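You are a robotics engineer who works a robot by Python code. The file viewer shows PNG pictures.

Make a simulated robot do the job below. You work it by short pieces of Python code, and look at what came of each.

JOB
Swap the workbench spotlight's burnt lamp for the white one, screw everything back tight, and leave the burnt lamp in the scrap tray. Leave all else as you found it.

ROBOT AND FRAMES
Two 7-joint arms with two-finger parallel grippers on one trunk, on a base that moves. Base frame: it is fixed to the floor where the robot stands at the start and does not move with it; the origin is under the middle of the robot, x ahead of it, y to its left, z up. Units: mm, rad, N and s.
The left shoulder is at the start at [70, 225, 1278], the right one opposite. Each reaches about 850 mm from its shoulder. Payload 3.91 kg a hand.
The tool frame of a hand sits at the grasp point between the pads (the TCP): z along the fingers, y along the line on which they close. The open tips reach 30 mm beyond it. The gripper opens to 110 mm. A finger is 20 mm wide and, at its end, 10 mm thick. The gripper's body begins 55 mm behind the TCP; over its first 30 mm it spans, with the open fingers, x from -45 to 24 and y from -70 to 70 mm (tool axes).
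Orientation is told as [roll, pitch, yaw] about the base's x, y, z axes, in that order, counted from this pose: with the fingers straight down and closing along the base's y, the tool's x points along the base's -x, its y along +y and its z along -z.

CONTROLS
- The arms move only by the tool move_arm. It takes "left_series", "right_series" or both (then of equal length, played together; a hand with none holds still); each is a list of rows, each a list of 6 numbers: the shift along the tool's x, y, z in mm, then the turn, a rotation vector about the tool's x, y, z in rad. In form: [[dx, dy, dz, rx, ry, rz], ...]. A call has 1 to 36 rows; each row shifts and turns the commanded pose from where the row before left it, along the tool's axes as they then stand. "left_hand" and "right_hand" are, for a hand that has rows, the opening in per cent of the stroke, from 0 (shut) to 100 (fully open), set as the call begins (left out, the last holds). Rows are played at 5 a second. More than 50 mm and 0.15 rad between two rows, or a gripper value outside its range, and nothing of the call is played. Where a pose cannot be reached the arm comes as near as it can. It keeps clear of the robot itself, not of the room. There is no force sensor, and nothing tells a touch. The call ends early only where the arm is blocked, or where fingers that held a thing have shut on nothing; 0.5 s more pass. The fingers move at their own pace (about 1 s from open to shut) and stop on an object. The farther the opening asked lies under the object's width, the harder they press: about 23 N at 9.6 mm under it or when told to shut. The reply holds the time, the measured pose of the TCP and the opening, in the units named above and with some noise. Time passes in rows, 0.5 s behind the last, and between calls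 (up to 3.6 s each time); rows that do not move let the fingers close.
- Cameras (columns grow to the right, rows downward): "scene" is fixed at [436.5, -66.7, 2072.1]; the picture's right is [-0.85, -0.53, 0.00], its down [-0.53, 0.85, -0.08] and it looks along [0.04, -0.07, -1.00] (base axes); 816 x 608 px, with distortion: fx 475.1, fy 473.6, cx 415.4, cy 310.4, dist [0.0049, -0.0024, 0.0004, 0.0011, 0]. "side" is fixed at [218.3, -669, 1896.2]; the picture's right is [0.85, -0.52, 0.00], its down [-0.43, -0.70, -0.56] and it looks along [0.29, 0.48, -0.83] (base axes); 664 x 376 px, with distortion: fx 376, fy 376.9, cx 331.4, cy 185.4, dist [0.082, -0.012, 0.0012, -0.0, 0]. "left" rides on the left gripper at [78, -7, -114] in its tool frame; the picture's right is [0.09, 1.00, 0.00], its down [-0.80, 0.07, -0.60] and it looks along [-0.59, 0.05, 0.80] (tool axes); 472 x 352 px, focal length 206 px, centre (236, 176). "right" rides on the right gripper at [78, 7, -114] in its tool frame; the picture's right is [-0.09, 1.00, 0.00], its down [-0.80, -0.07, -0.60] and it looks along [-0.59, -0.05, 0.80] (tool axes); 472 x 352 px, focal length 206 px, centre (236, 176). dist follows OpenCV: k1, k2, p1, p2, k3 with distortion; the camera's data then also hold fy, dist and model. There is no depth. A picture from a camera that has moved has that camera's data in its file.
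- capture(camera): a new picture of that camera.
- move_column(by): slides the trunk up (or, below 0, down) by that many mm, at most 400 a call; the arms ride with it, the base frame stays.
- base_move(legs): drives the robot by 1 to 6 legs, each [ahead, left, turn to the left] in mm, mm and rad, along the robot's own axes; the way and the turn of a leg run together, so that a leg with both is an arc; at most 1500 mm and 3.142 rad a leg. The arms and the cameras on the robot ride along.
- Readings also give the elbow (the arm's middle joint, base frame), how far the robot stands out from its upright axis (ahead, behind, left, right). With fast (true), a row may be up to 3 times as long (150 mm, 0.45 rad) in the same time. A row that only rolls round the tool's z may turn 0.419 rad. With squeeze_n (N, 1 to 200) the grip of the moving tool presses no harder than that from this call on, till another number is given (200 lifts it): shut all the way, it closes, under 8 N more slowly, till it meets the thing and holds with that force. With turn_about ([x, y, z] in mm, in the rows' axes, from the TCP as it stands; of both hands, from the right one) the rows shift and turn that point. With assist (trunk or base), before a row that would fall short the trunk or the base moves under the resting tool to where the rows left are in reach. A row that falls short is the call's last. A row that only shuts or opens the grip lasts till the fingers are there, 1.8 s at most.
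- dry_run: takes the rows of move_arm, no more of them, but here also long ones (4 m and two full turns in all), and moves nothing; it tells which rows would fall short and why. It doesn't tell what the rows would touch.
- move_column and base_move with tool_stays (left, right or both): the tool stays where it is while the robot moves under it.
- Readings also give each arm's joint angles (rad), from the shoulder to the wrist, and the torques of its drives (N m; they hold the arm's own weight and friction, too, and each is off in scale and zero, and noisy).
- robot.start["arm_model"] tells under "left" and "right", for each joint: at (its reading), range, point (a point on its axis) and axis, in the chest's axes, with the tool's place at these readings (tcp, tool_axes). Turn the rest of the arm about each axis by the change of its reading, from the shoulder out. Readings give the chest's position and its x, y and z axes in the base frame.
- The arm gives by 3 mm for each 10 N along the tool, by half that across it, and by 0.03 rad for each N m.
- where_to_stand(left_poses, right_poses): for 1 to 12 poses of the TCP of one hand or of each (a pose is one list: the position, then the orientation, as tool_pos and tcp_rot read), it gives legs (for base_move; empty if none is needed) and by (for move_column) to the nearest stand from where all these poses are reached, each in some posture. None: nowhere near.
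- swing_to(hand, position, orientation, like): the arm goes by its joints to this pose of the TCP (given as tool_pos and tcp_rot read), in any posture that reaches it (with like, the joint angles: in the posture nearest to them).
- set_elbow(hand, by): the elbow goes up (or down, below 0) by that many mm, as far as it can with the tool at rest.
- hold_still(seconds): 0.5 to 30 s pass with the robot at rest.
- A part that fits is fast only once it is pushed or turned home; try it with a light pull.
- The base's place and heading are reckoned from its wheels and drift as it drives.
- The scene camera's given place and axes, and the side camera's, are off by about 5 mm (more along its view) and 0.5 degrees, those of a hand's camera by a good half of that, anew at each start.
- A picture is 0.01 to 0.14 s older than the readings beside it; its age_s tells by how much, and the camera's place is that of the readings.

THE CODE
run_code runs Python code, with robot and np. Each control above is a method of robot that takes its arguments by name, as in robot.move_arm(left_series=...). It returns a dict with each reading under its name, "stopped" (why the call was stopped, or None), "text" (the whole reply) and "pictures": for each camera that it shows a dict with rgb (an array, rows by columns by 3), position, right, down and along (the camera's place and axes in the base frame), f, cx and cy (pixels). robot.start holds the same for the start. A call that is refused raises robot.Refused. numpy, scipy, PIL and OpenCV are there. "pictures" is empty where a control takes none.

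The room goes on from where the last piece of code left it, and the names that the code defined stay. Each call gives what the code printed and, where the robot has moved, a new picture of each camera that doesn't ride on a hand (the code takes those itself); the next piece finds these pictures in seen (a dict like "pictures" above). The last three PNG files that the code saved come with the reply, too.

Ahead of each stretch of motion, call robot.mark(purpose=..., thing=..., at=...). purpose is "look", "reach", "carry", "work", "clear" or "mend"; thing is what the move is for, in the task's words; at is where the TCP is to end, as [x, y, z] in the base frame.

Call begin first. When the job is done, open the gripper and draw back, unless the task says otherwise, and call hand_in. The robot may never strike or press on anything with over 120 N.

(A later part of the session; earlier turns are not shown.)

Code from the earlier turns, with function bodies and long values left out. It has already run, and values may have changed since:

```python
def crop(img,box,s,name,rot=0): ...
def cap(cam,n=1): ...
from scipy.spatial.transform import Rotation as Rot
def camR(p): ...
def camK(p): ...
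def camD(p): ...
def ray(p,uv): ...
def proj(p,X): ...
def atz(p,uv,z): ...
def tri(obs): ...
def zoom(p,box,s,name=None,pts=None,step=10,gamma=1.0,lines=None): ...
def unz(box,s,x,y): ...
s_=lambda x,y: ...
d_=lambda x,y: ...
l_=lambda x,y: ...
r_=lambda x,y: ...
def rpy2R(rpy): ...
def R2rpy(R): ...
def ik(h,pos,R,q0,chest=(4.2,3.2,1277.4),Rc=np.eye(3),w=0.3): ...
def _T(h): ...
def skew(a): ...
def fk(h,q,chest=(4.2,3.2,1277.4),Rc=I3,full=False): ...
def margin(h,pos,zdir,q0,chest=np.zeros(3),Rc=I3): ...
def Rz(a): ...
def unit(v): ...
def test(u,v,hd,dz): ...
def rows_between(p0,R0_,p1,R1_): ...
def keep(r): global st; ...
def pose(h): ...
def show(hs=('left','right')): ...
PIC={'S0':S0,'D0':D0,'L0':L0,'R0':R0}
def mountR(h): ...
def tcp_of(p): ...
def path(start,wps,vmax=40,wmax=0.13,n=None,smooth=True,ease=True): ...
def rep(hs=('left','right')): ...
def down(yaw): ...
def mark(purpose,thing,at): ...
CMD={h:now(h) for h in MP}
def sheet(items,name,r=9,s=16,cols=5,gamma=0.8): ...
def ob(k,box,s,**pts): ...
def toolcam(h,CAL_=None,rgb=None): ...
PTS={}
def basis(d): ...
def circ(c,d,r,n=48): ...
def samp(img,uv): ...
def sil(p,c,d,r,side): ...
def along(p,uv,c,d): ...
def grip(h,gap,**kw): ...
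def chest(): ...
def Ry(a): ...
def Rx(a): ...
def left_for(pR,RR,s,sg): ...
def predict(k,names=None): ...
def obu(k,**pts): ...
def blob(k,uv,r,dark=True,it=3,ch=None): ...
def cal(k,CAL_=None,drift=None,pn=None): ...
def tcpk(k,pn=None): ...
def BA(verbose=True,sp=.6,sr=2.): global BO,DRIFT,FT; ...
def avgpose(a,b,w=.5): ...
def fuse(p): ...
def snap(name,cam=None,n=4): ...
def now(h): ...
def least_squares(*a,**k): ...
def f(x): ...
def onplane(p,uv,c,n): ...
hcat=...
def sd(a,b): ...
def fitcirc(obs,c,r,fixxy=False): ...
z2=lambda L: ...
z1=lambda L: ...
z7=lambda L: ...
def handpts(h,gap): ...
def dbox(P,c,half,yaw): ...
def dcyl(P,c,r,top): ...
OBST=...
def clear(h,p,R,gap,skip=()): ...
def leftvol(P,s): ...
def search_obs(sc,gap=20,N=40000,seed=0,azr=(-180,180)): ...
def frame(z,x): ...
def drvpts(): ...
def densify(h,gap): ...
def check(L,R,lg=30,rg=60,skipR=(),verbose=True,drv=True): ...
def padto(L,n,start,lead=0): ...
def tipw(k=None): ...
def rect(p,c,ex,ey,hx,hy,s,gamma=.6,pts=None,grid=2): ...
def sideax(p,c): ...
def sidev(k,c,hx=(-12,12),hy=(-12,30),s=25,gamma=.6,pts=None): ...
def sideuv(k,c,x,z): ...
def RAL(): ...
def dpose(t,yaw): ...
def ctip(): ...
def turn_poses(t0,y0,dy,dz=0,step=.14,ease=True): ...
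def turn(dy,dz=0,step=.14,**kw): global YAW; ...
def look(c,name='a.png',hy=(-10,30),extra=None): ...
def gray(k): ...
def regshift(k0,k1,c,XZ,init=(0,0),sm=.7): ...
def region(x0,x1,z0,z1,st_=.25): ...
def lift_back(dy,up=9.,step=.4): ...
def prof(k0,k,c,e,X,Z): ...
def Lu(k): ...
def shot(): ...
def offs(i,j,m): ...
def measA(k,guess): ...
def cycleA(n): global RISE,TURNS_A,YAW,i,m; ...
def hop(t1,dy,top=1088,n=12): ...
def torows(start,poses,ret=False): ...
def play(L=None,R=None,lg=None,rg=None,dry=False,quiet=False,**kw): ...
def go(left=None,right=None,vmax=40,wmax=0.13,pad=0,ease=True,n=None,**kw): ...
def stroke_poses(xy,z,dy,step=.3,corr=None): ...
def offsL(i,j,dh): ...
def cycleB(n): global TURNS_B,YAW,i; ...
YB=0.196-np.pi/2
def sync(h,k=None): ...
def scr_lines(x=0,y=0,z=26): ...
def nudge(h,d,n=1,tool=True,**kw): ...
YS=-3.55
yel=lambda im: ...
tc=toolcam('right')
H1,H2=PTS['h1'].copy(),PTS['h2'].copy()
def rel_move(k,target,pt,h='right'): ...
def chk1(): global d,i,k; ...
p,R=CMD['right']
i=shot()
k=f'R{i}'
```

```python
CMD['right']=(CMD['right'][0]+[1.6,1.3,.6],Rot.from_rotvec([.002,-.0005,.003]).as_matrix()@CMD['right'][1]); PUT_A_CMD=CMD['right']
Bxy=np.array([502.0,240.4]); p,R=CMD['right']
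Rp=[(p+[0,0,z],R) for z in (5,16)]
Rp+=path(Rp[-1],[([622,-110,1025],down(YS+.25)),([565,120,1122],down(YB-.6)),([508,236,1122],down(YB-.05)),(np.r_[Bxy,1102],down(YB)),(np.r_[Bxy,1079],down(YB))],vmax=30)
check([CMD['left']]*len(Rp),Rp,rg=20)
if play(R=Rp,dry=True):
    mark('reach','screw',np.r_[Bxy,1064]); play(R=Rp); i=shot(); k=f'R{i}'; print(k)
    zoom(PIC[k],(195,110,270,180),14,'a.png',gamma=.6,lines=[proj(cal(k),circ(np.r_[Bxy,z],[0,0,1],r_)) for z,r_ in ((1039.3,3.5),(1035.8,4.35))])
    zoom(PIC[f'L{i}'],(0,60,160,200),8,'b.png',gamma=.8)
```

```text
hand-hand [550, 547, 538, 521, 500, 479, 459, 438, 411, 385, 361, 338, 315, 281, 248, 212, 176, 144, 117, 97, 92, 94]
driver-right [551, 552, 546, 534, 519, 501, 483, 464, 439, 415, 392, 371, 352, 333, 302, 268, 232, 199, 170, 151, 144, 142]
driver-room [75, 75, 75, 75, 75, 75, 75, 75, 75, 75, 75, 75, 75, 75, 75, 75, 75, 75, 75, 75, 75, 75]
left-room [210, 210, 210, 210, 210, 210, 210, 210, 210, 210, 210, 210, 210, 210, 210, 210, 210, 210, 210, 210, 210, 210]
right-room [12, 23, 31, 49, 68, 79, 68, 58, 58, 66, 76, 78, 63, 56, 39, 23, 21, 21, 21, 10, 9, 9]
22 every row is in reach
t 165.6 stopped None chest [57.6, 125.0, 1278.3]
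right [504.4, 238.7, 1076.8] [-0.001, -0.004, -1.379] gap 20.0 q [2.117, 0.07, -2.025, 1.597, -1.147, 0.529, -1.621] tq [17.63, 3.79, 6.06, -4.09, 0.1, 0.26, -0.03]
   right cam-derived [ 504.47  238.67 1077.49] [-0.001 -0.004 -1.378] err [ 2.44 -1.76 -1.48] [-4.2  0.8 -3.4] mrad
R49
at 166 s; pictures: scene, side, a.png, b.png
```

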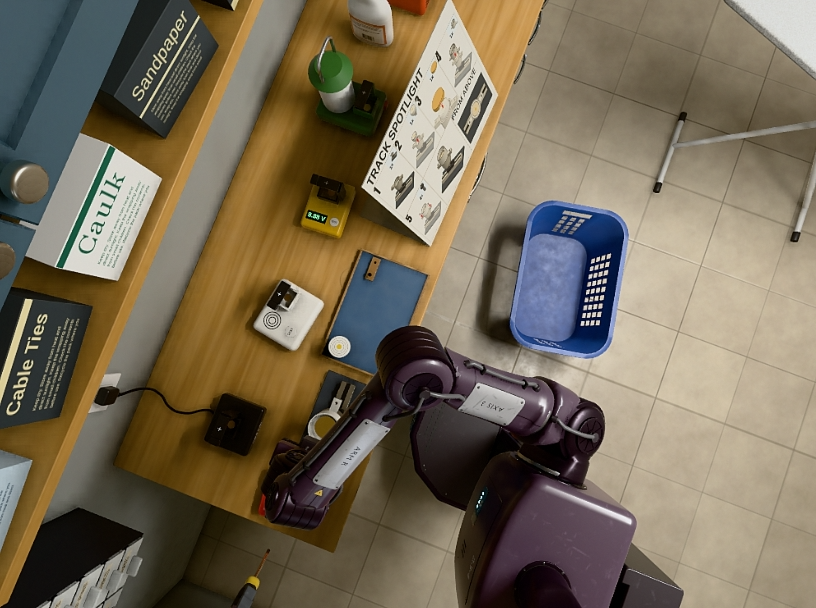

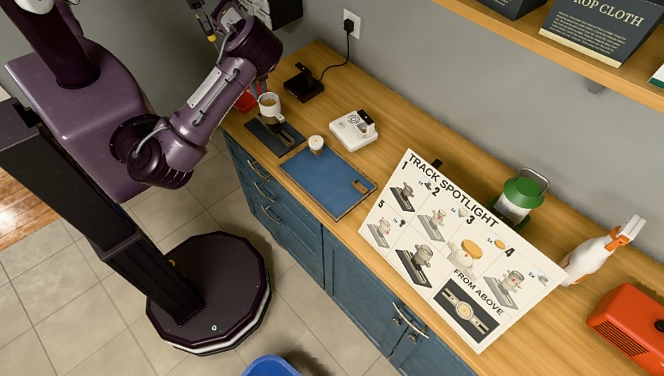

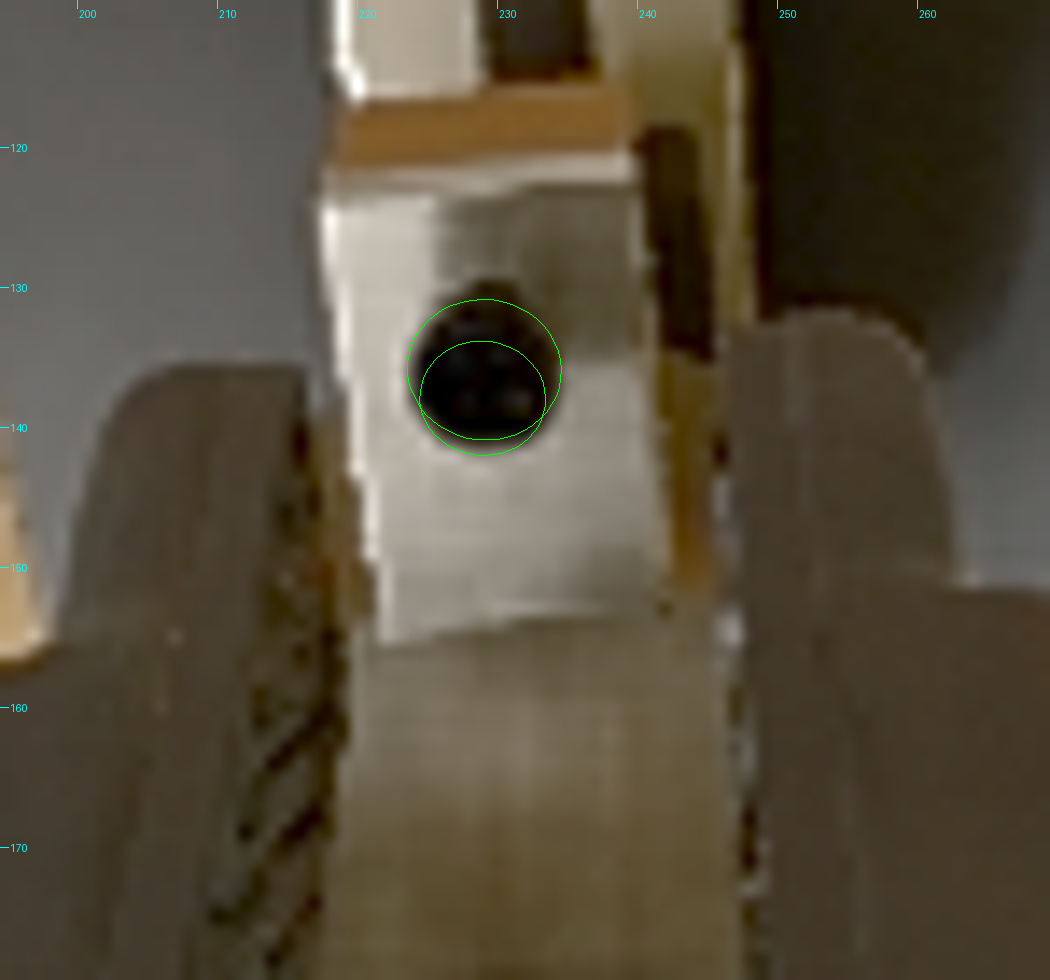

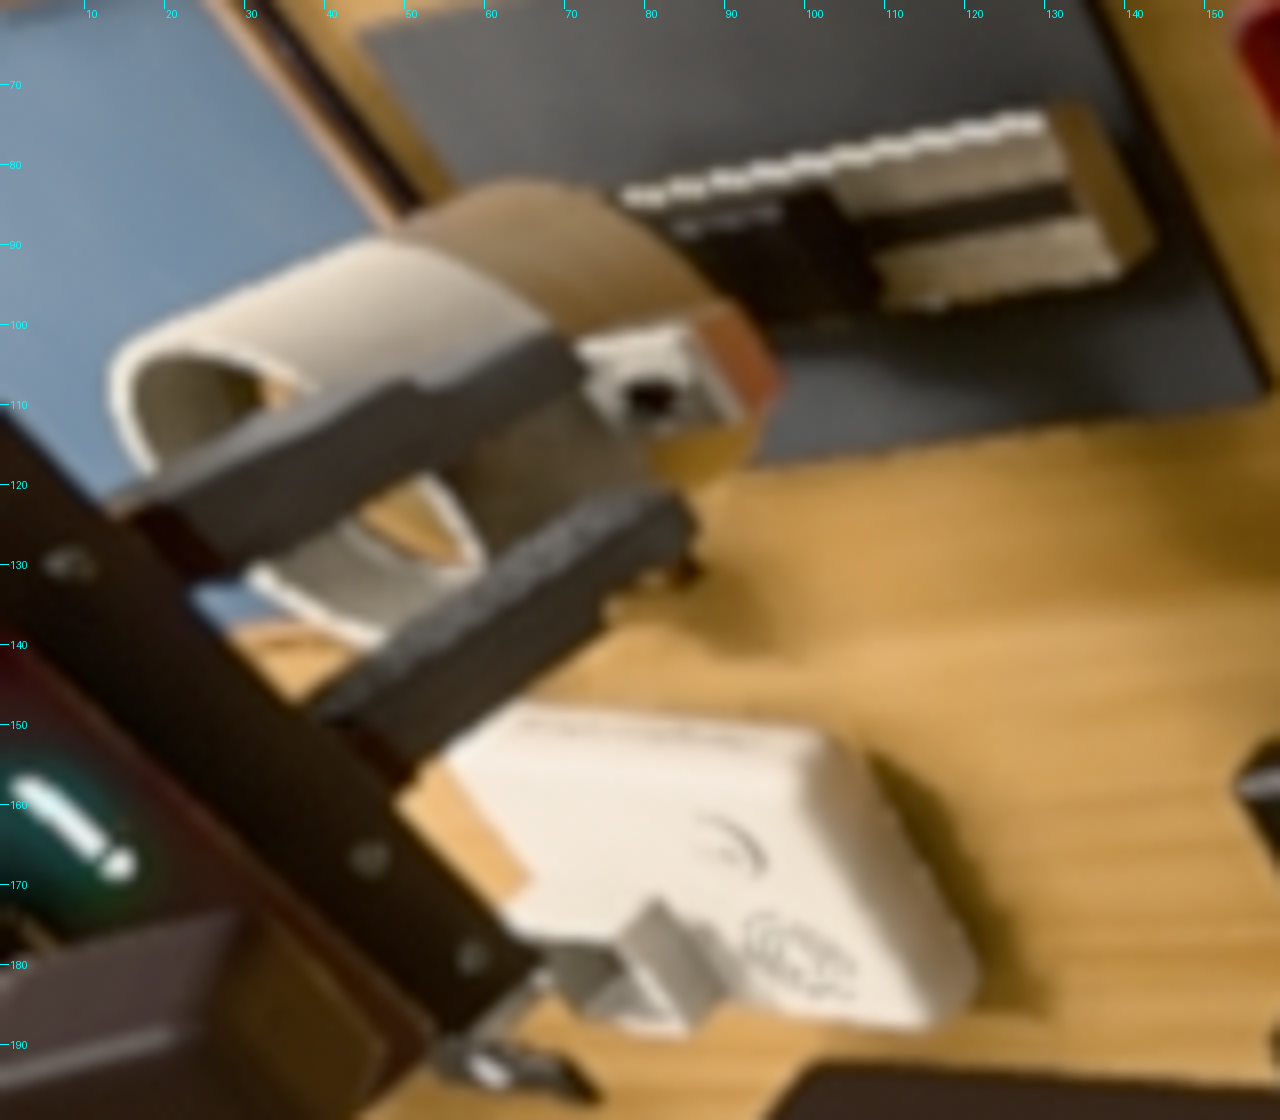

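```python
hx=atz(cal(k),(229.2,136.6),1037.2); print(hx)
d=rel_move(k,hx,[0.4,0,26.6]); print(d)
p,R=CMD['right']; play(R=[(p+d*[a,a,b],R) for a,b in ((.7,.3),(1,.7),(1,1))],rg=17)
i=shot(); k=f'R{i}'; print(k)
hcat([zoom(PIC[j],(205,118,262,175),14,gamma=.55,lines=scr_lines()) for j in ('R40',k)],'a.png')
```

```text
[ 502.099  240.57  1037.2  ]
[ -2.278   1.612 -13.686]
t 166.7 stopped None chest [57.7, 125.1, 1278.3]
right [501.9, 243.0, 1064.4] [-0.002, -0.006, -1.379] gap 17.2 q [2.089, 0.058, -2.032, 1.595, -1.134, 0.504, -1.607] tq [18.04, 4.53, 6.9, -3.39, 0.13, 0.17, 0.0]
   right cam-derived [ 501.74  242.82 1063.86] [-0.001 -0.006 -1.379] err [ 1.96  0.79 -1.41] [-6.2  0.7 -3.8] mrad
R50
at 167 s; pictures: scene, side, a.png
```

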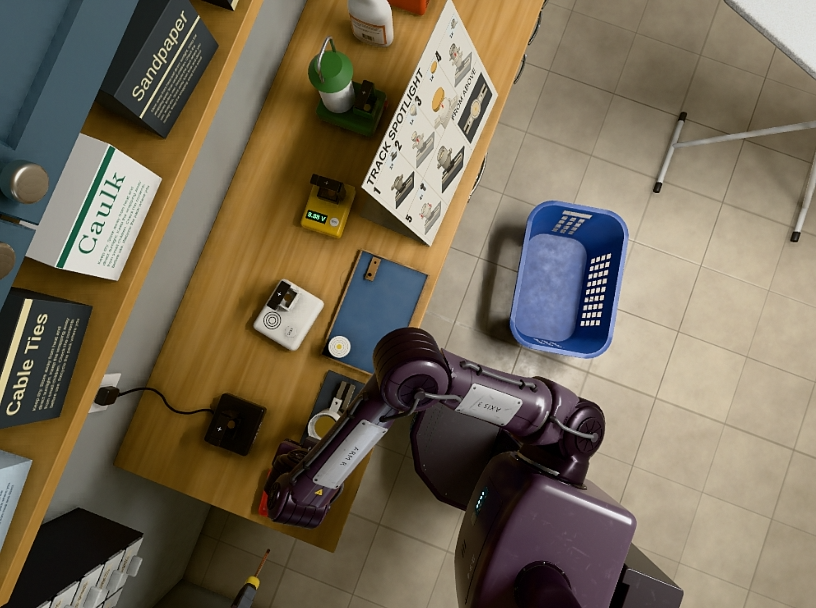

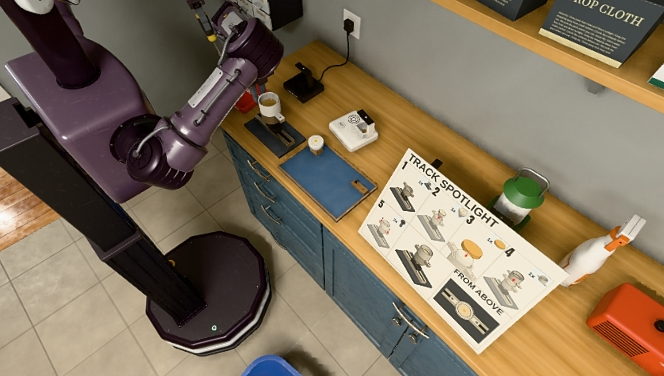

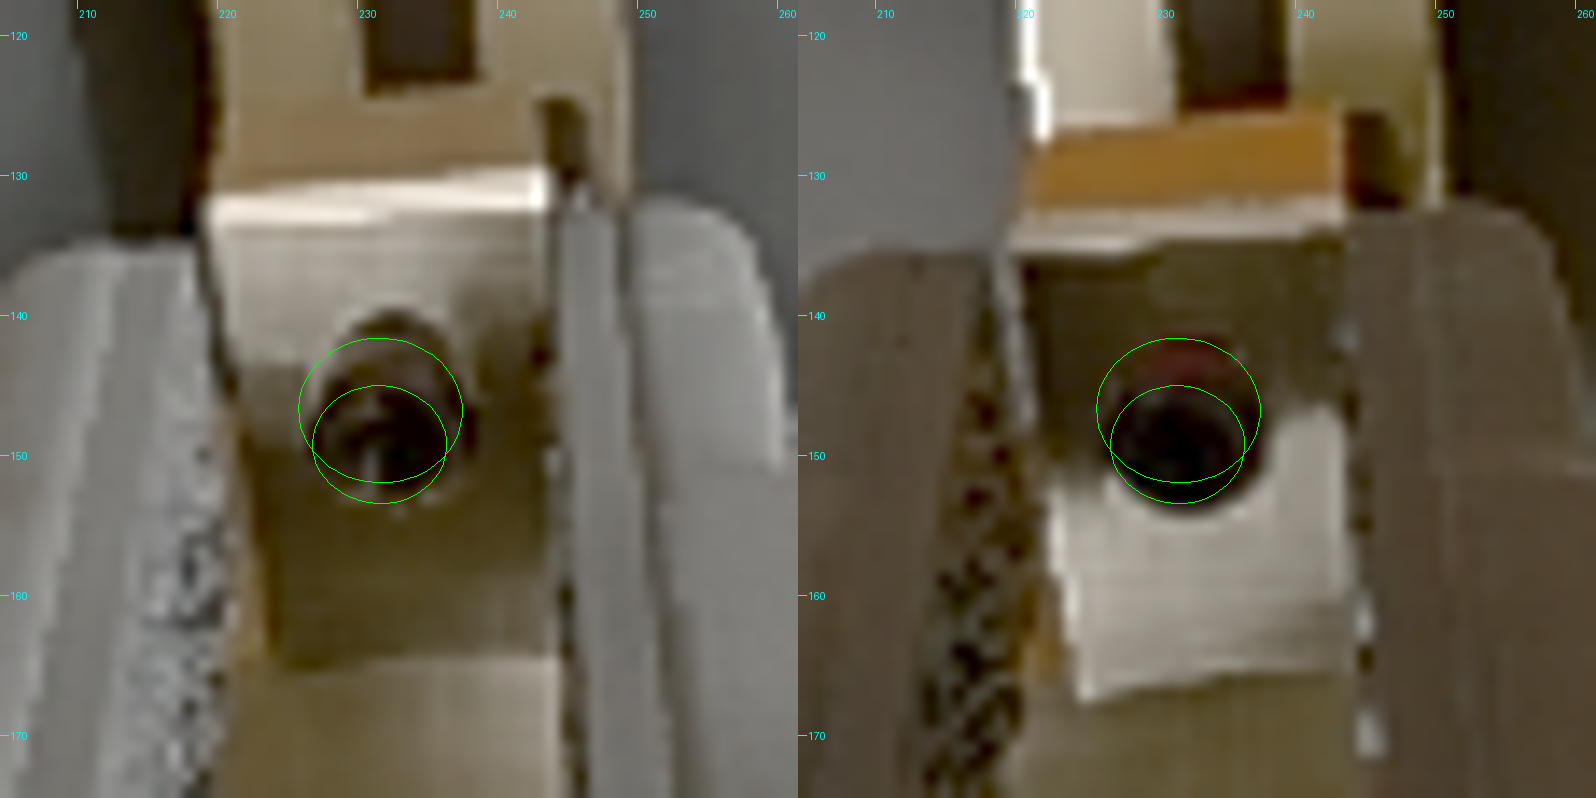

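```python
nudge('right',[0,.4,0],quiet=True)
grip('right',0,squeeze_n=12); i=shot(); GRIP_B=f'R{i}'; GB_CMD=CMD['right']
p,R=CMD['right']; mark('carry','screw',PTS['h2']+[0,0,34])
play(R=[(p+[0,0,z],R) for z in (1.5,3.5)]); i=shot(); k=f'R{i}'
hcat([zoom(PIC[j],(205,118,262,175),14,gamma=.55) for j in (GRIP_B,k)],'a.png')
```

```text
t 168.1 stopped None chest [58.1, 125.0, 1278.3]
right [502.2, 242.7, 1064.9] [-0.005, 0.0, -1.379] gap 8.2 q [2.087, 0.063, -2.03, 1.599, -1.131, 0.506, -1.607] tq [17.7, 2.87, 7.19, -3.21, 0.2, 0.47, 0.03]
   right cam-derived [ 501.69  242.58 1064.39] [-0.005  0.001 -1.379] err [ 1.52  0.48 -0.88] [-0.3  5.3 -4.5] mrad
t 168.9 stopped None chest [57.7, 125.2, 1278.3]
right [500.6, 241.7, 1068.8] [-0.005, 0.001, -1.377] gap 8.2 q [2.094, 0.066, -2.026, 1.6, -1.134, 0.511, -1.611] tq [17.93, 3.6, 6.8, -3.31, 0.02, 0.35, -0.01]
   right cam-derived [ 501.34  241.75 1068.54] [-0.005  0.002 -1.378] err [ 1.17 -0.35 -0.23] [ 0.8  5.3 -3. ] mrad
at 169 s; pictures: scene, side, a.png
```

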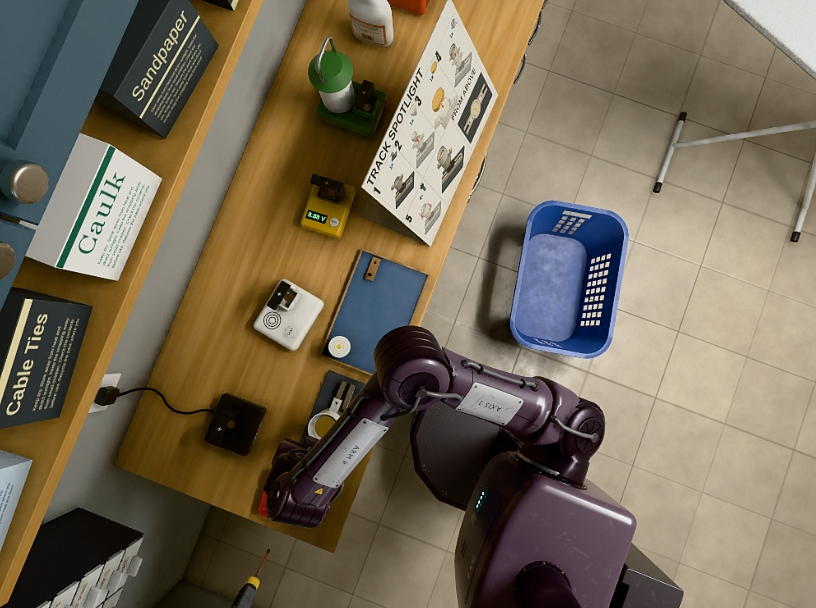

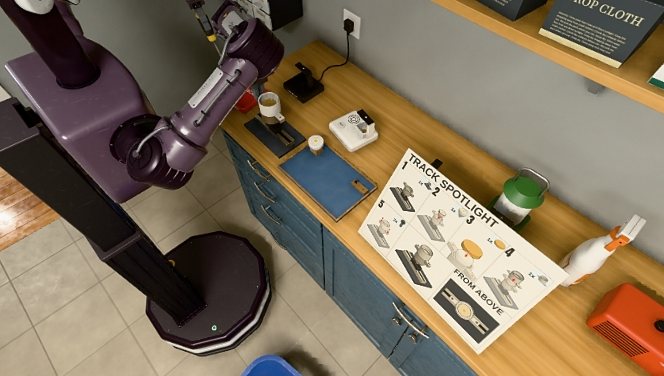

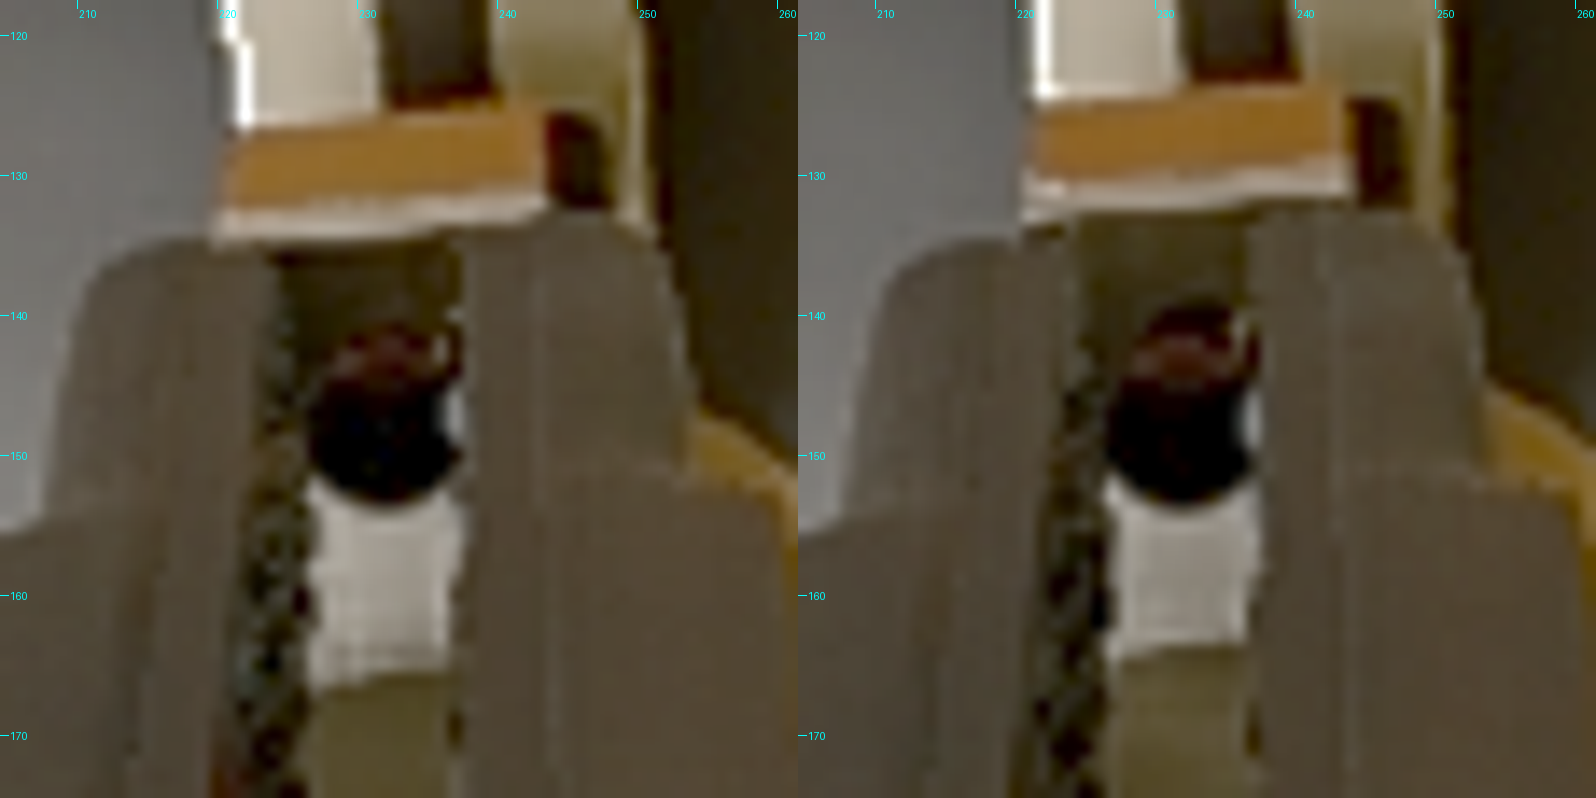

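```python
p,R=CMD['right']; Rp=[(p+[0,0,z],R) for z in (3,8,18)]
Rp+=path(Rp[-1],[(p+[4,0,48],R),([540,190,1128],R),([615,-120,1030],R),(np.r_[H2[:2],998],R),(np.r_[H2[:2],984],R)],vmax=32)
check([CMD['left']]*len(Rp),Rp,rg=9)
print([round(float(min(f(np.array([p+R@[0,0,40]])).min() for f in OBST.values()))) for p,R in Rp])
if play(R=Rp,dry=True):
    play(R=Rp); i=shot(); k=f'R{i}'; print(k)
    zoom(PIC[k],(195,80,270,165),14,'a.png',gamma=.6,pts=proj(cal(k),[H1,H2]))
```

```text
hand-hand [94, 93, 91, 90, 100, 127, 154, 183, 212, 241, 271, 302, 332, 363, 393, 424, 455, 485, 514, 532, 536]
driver-right [138, 139, 141, 144, 155, 180, 208, 236, 263, 290, 317, 345, 372, 400, 429, 457, 486, 514, 541, 557, 558]
driver-room [75, 75, 75, 75, 75, 75, 75, 75, 75, 75, 75, 75, 75, 75, 75, 75, 75, 75, 75, 75, 75]
left-room [210, 210, 210, 210, 210, 210, 210, 210, 210, 210, 210, 210, 210, 210, 210, 210, 210, 210, 210, 210, 210]
right-room [7, 10, 10, 10, 13, 22, 24, 17, 27, 43, 61, 74, 65, 59, 67, 87, 78, 66, 51, 37, 27]
[-3, 2, 12, 20, 13, 12, 14, 15, 40, 48, 71, 64, 55, 55, 69, 77, 68, 56, 41, 27, 17]
21 every row is in reach
t 174.2 stopped None chest [57.1, 122.0, 1278.4]
right [637.8, -173.9, 983.4] [-0.003, -0.003, -1.377] gap 8.2 q [2.007, 0.955, -2.339, 1.466, -1.194, 0.284, -2.669] tq [16.07, -3.75, 7.74, -2.13, -0.01, 0.25, 0.0]
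   right cam-derived [ 636.96 -173.88  983.02] [-0.004 -0.003 -1.378] err [ 0.94 -0.51 -0.94] [-3.9  3.4 -2.8] mrad
R53
at 174 s; pictures: scene, side, a.png
```

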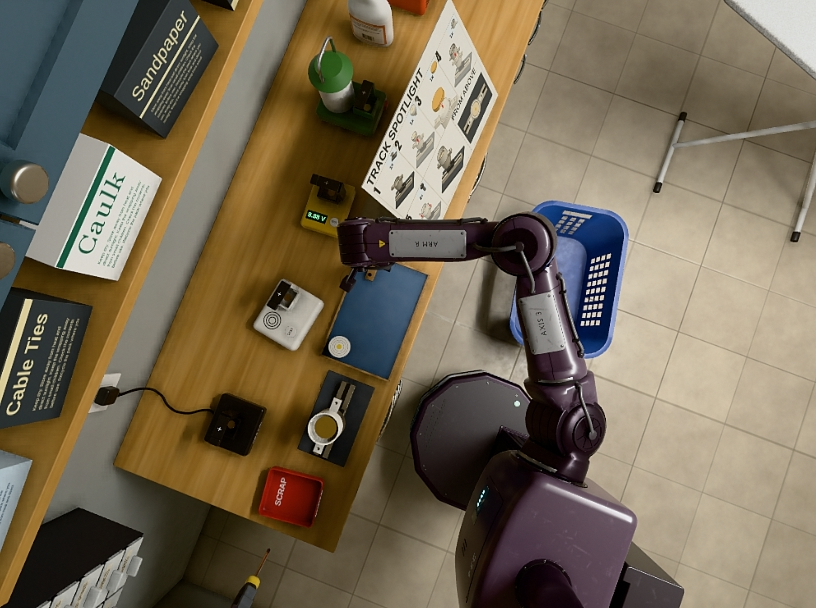

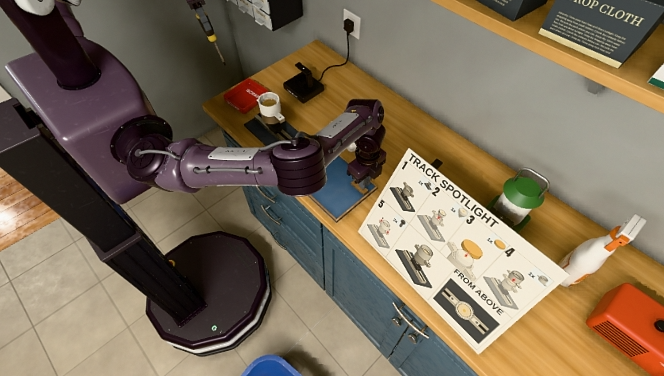

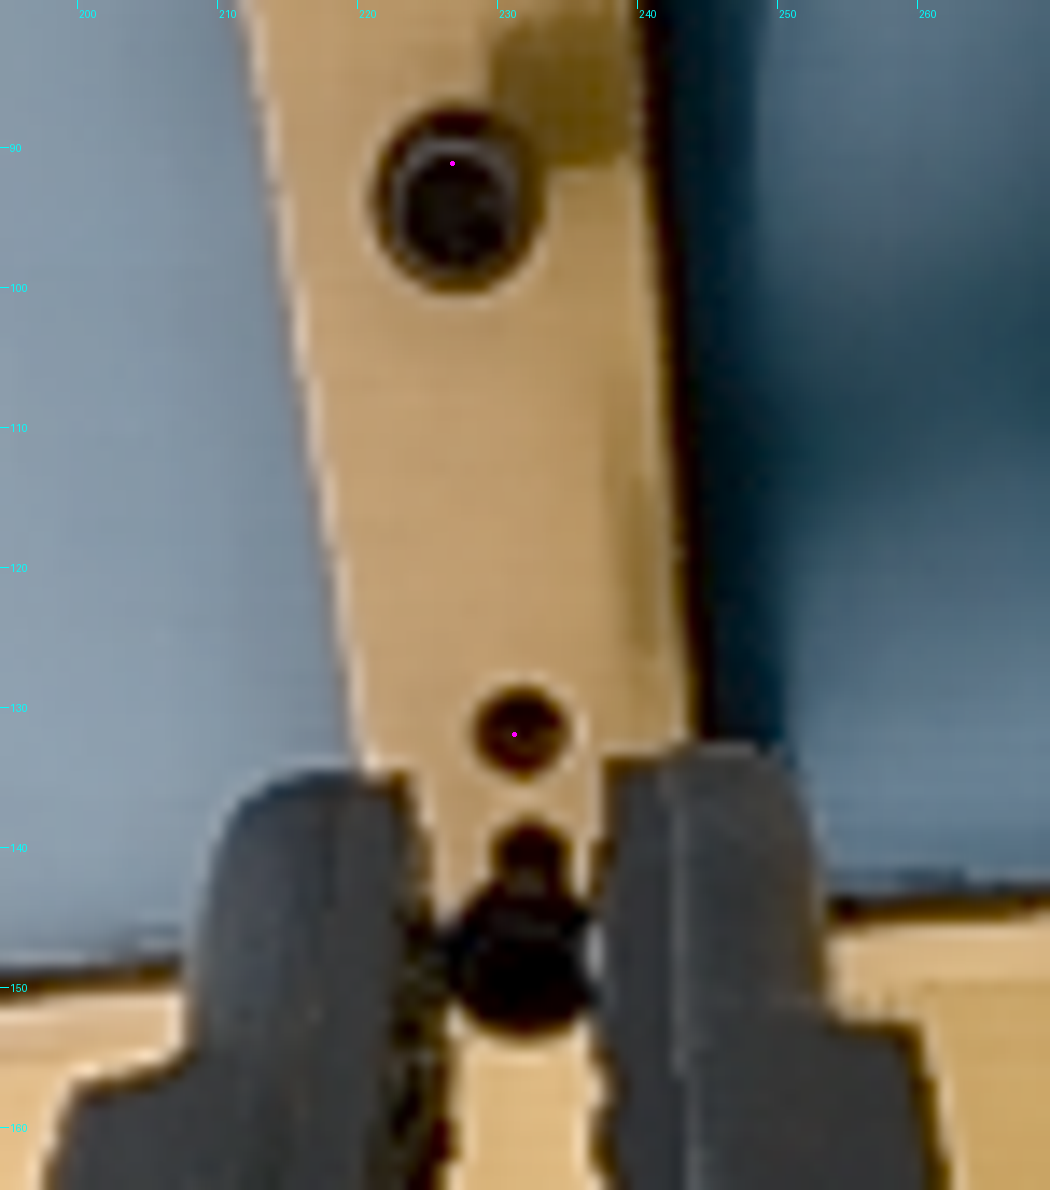

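```python
ST=atz(tc,(232.3,140.55),39); print(ST)
h2=atz(cal(k),(231.6,131.7),931.0); uA=blob(k,(227.1,93.5),8.5); print(uA); a1=atz(cal(k),uA,938.5); DA2=h2-a1
d=rel_move(k,h2+[0,0,1.8],ST); print(d)
p,R=CMD['right']; play(R=[(p+d*[a,a,b],R) for a,b in ((.7,.3),(1,.7),(1,1))])
def chk2():
    global i,k,d
    i=shot(); k=f'R{i}'
    u=blob(k,proj(cal(k),a1)[0],9); h=atz(cal(k),u,938.5)+DA2; d=rel_move(k,h,ST); print(k,u,d)
    hcat([zoom(PIC[k],(207,85,257,160),12,gamma=.6,pts=[u],lines=[proj(cal(k),circ(h,[0,0,1],2.9))]),zoom(PIC[k],(217,127,247,157),28,gamma=.5)],'a.png')
chk2()
```

```text
[-0.505  0.282 39.   ]
[228.225  92.741]
[ -0.936   1.392 -11.222]
t 175.2 stopped None chest [57.1, 122.0, 1278.0]
right [635.6, -172.7, 973.2] [-0.003, -0.003, -1.377] gap 8.2 q [1.948, 0.97, -2.279, 1.461, -1.203, 0.248, -2.676] tq [16.35, -3.64, 7.55, -1.06, 0.11, 0.09, -0.01]
   right cam-derived [ 635.68 -172.64  972.62] [-0.004 -0.003 -1.378] err [ 0.63 -0.61 -0.14] [-3.9  3.9 -3.2] mrad
R54 [229.143 100.446] [ 0.218 -0.702 -2.624]
at 175 s; pictures: scene, side, a.png
```

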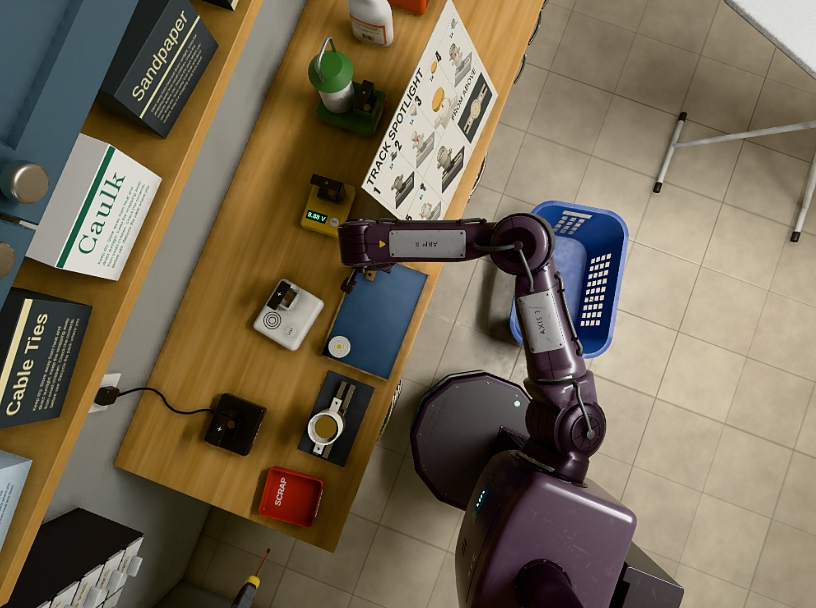

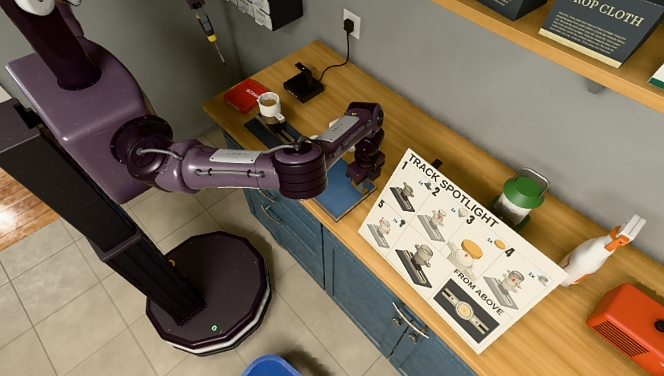

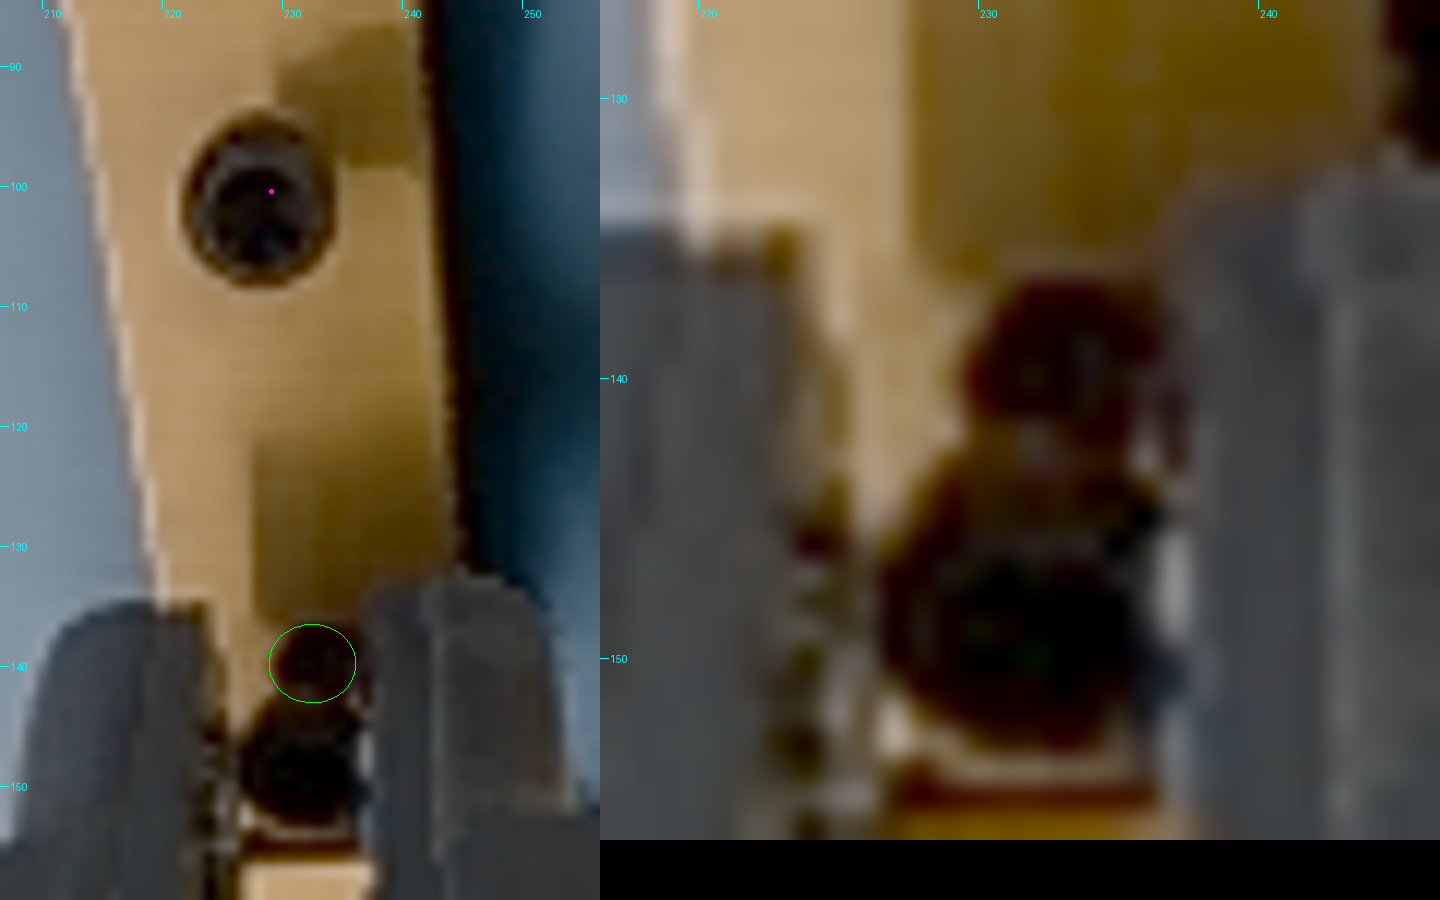

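```python
p,R=CMD['right']; play(R=[(p+[.25,-.5,-z],R) for z in (.7,2,3.5,5,6.5)]); chk2()
```

```text
t 176.6 stopped None chest [56.9, 122.0, 1278.0]
right [635.2, -172.7, 965.4] [-0.003, -0.003, -1.377] gap 8.2 q [1.932, 0.969, -2.281, 1.456, -1.189, 0.244, -2.676] tq [16.1, -3.21, 6.81, -2.27, 0.07, 0.26, -0.05]
   right cam-derived [ 634.95 -173.31  965.17] [-0.003 -0.003 -1.377] err [-0.3  -0.81 -1.1 ] [-3.7  2.6 -2.3] mrad
R55 [230.194 104.163] [ 1.07  -0.705  4.833]
at 177 s; pictures: scene, side, a.png
```

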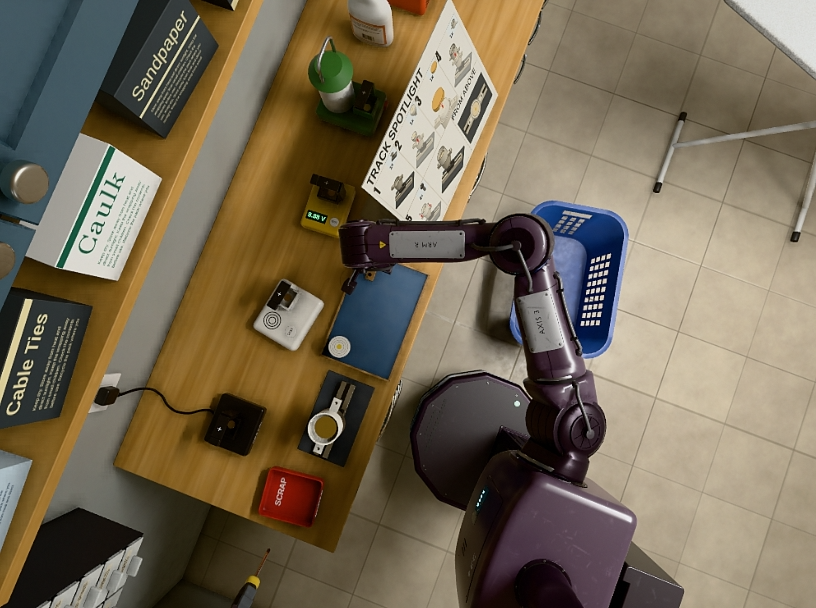

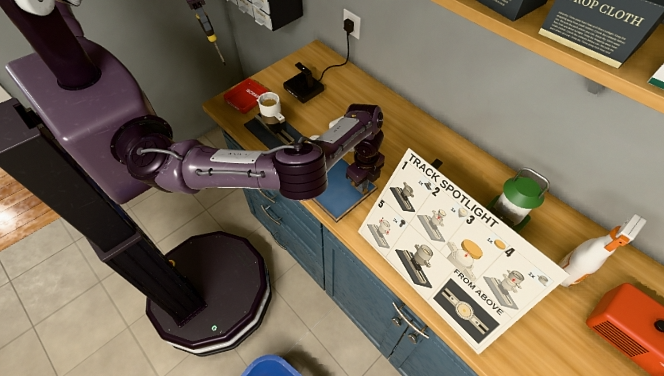

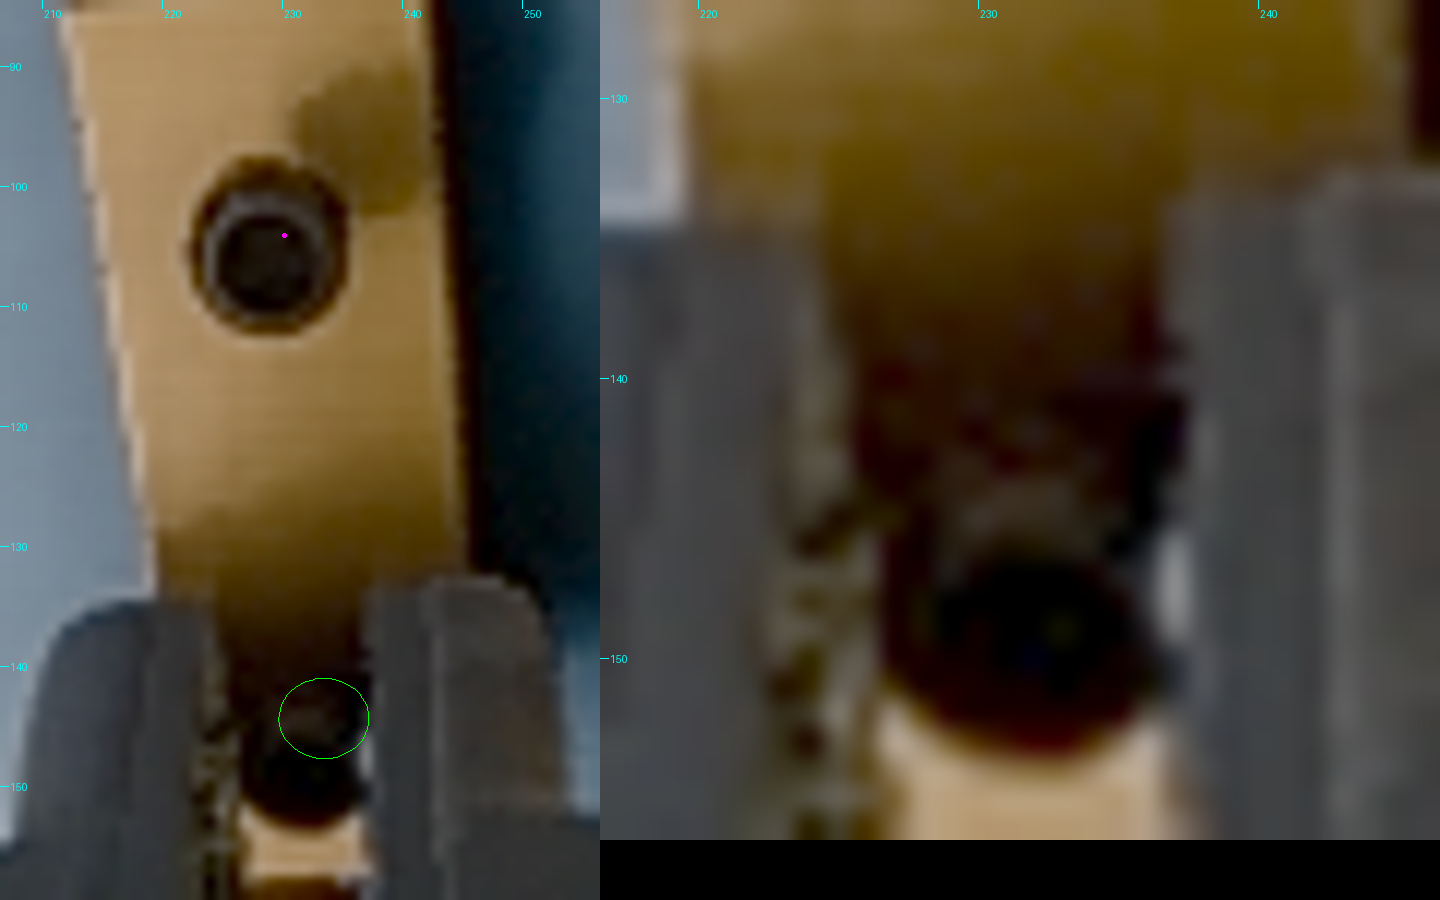

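```python
PUT_B=k; PUT_B_CMD=CMD['right']; mark('clear','screw',CMD['right'][0]); grip('right',20); i=shot(); k=f'R{i}'; REL_B=k
zoom(PIC[k],(200,90,270,165),14,'a.png',gamma=.5,lines=scr_lines(-.5,.1,27))
```

```text
t 177.3 stopped None chest [57.3, 122.0, 1278.0]
right [635.0, -171.3, 964.5] [0.004, -0.001, -1.377] gap 20.3 q [1.932, 0.976, -2.279, 1.464, -1.18, 0.237, -2.674] tq [16.87, -2.11, 7.5, -1.84, -0.03, 0.17, -0.08]
   right cam-derived [ 635.29 -172.06  964.37] [ 0.004 -0.    -1.377] err [ 0.04  0.44 -1.89] [ 0.2 -3.8 -2.6] mrad
at 177 s; pictures: scene, side, a.png
```

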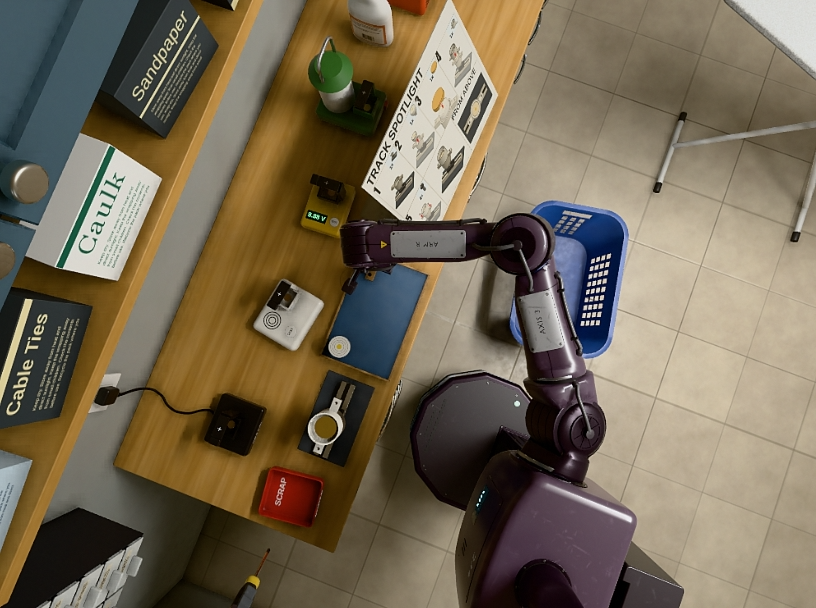

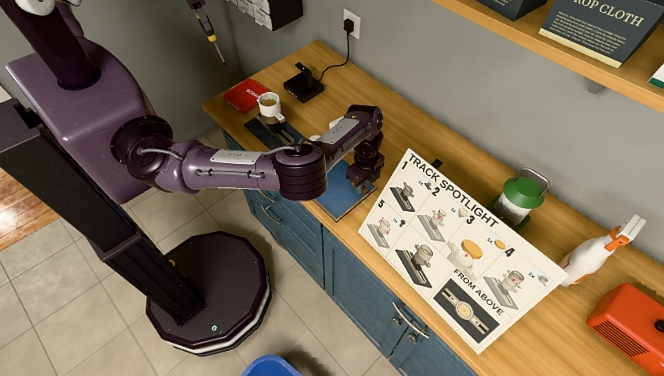

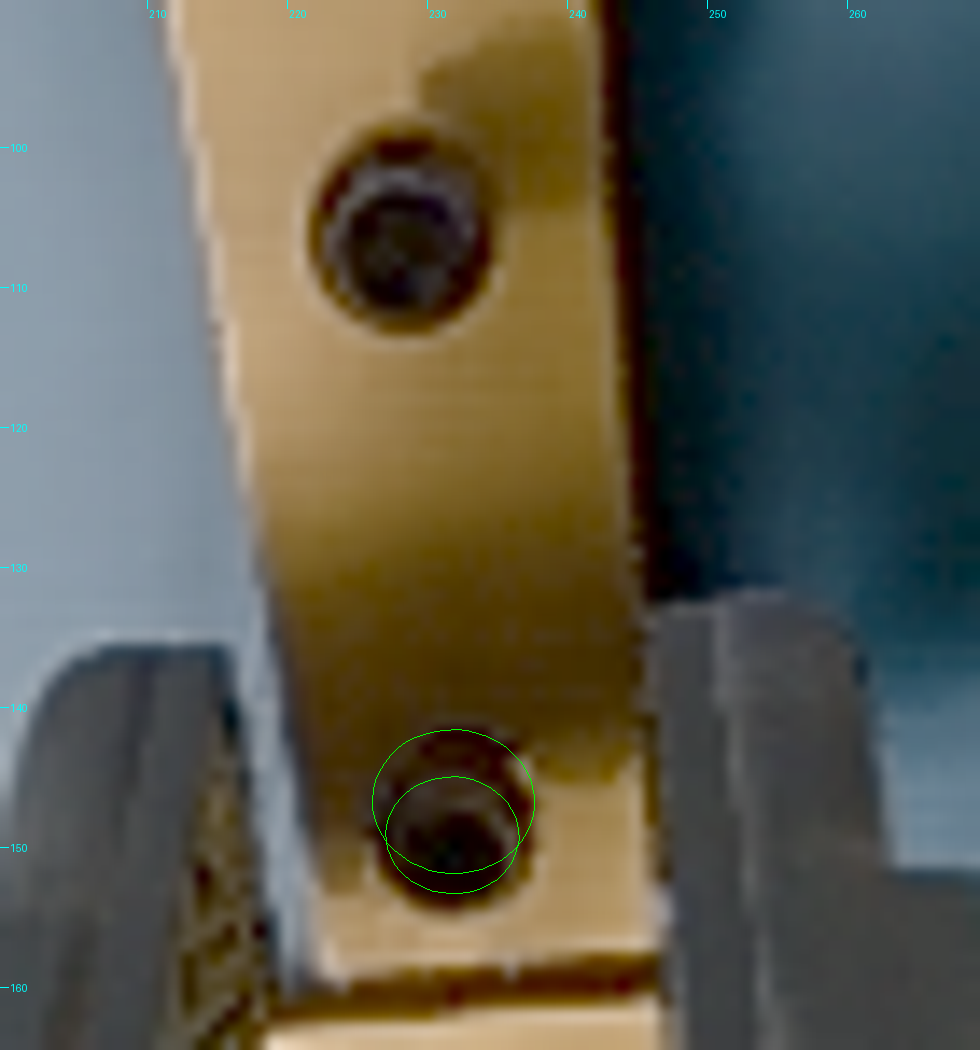

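```python
CMD['right']=(CMD['right'][0]+[.7,-.3,-1.0],Rot.from_rotvec([-.002,.002,-.003]).as_matrix()@CMD['right'][1])
CEN=(PTS['A']+PTS['B'])[:2]/2; print(CEN)
p,R=CMD['right']; mark('clear','screw',p+[0,0,22]); play(R=[(p+[0,0,z],R) for z in (8,22)],quiet=True)
Rp=path(CMD['right'],[([625,-135,1030],down(YB)),([530,140,1128],down(YB)),(np.r_[CEN,1120],down(YB))],vmax=36)
check([CMD['left']]*len(Rp),Rp,rg=88)
if play(R=Rp,dry=True):
    mark('reach','spotlight ring',np.r_[CEN,1070]); play(R=Rp,rg=88,squeeze_n=200); i=shot(); k=f'R{i}'; print(k)
    zoom(PIC[k],(140,50,330,200),8,'a.png',gamma=.7,lines=[proj(cal(k),circ(np.r_[c,z],[0,0,1],r_)) for c,z,r_ in ((CEN,1070,33),(CEN,1028,33),(Bxy,1032,3))])
```

```text
[512.318 189.593]
hand-hand [525, 505, 475, 442, 409, 376, 343, 311, 279, 247, 215, 182, 157, 145]
driver-right [550, 533, 506, 475, 445, 414, 384, 355, 326, 297, 268, 237, 212, 201]
driver-room [75, 75, 75, 75, 75, 75, 75, 75, 75, 75, 75, 75, 75, 75]
left-room [210, 210, 210, 210, 210, 210, 210, 210, 210, 210, 210, 210, 210, 210]
right-room [39, 58, 77, 78, 75, 71, 72, 82, 73, 58, 40, 27, 22, 22]
14 every row is in reach
t 182.1 stopped None chest [57.8, 124.3, 1278.2]
right [510.3, 189.3, 1121.7] [0.001, 0.0, -1.373] gap 88.1 q [2.211, 0.236, -2.004, 1.714, -1.215, 0.571, -1.696] tq [16.71, 3.3, 6.49, -3.48, 0.08, 0.2, -0.06]
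   right cam-derived [ 510.38  189.42 1121.32] [ 0.002  0.001 -1.373] err [-1.92 -0.14  1.29] [ 1.5 -1.6  1.9] mrad
R57
at 182 s; pictures: scene, side, a.png
```

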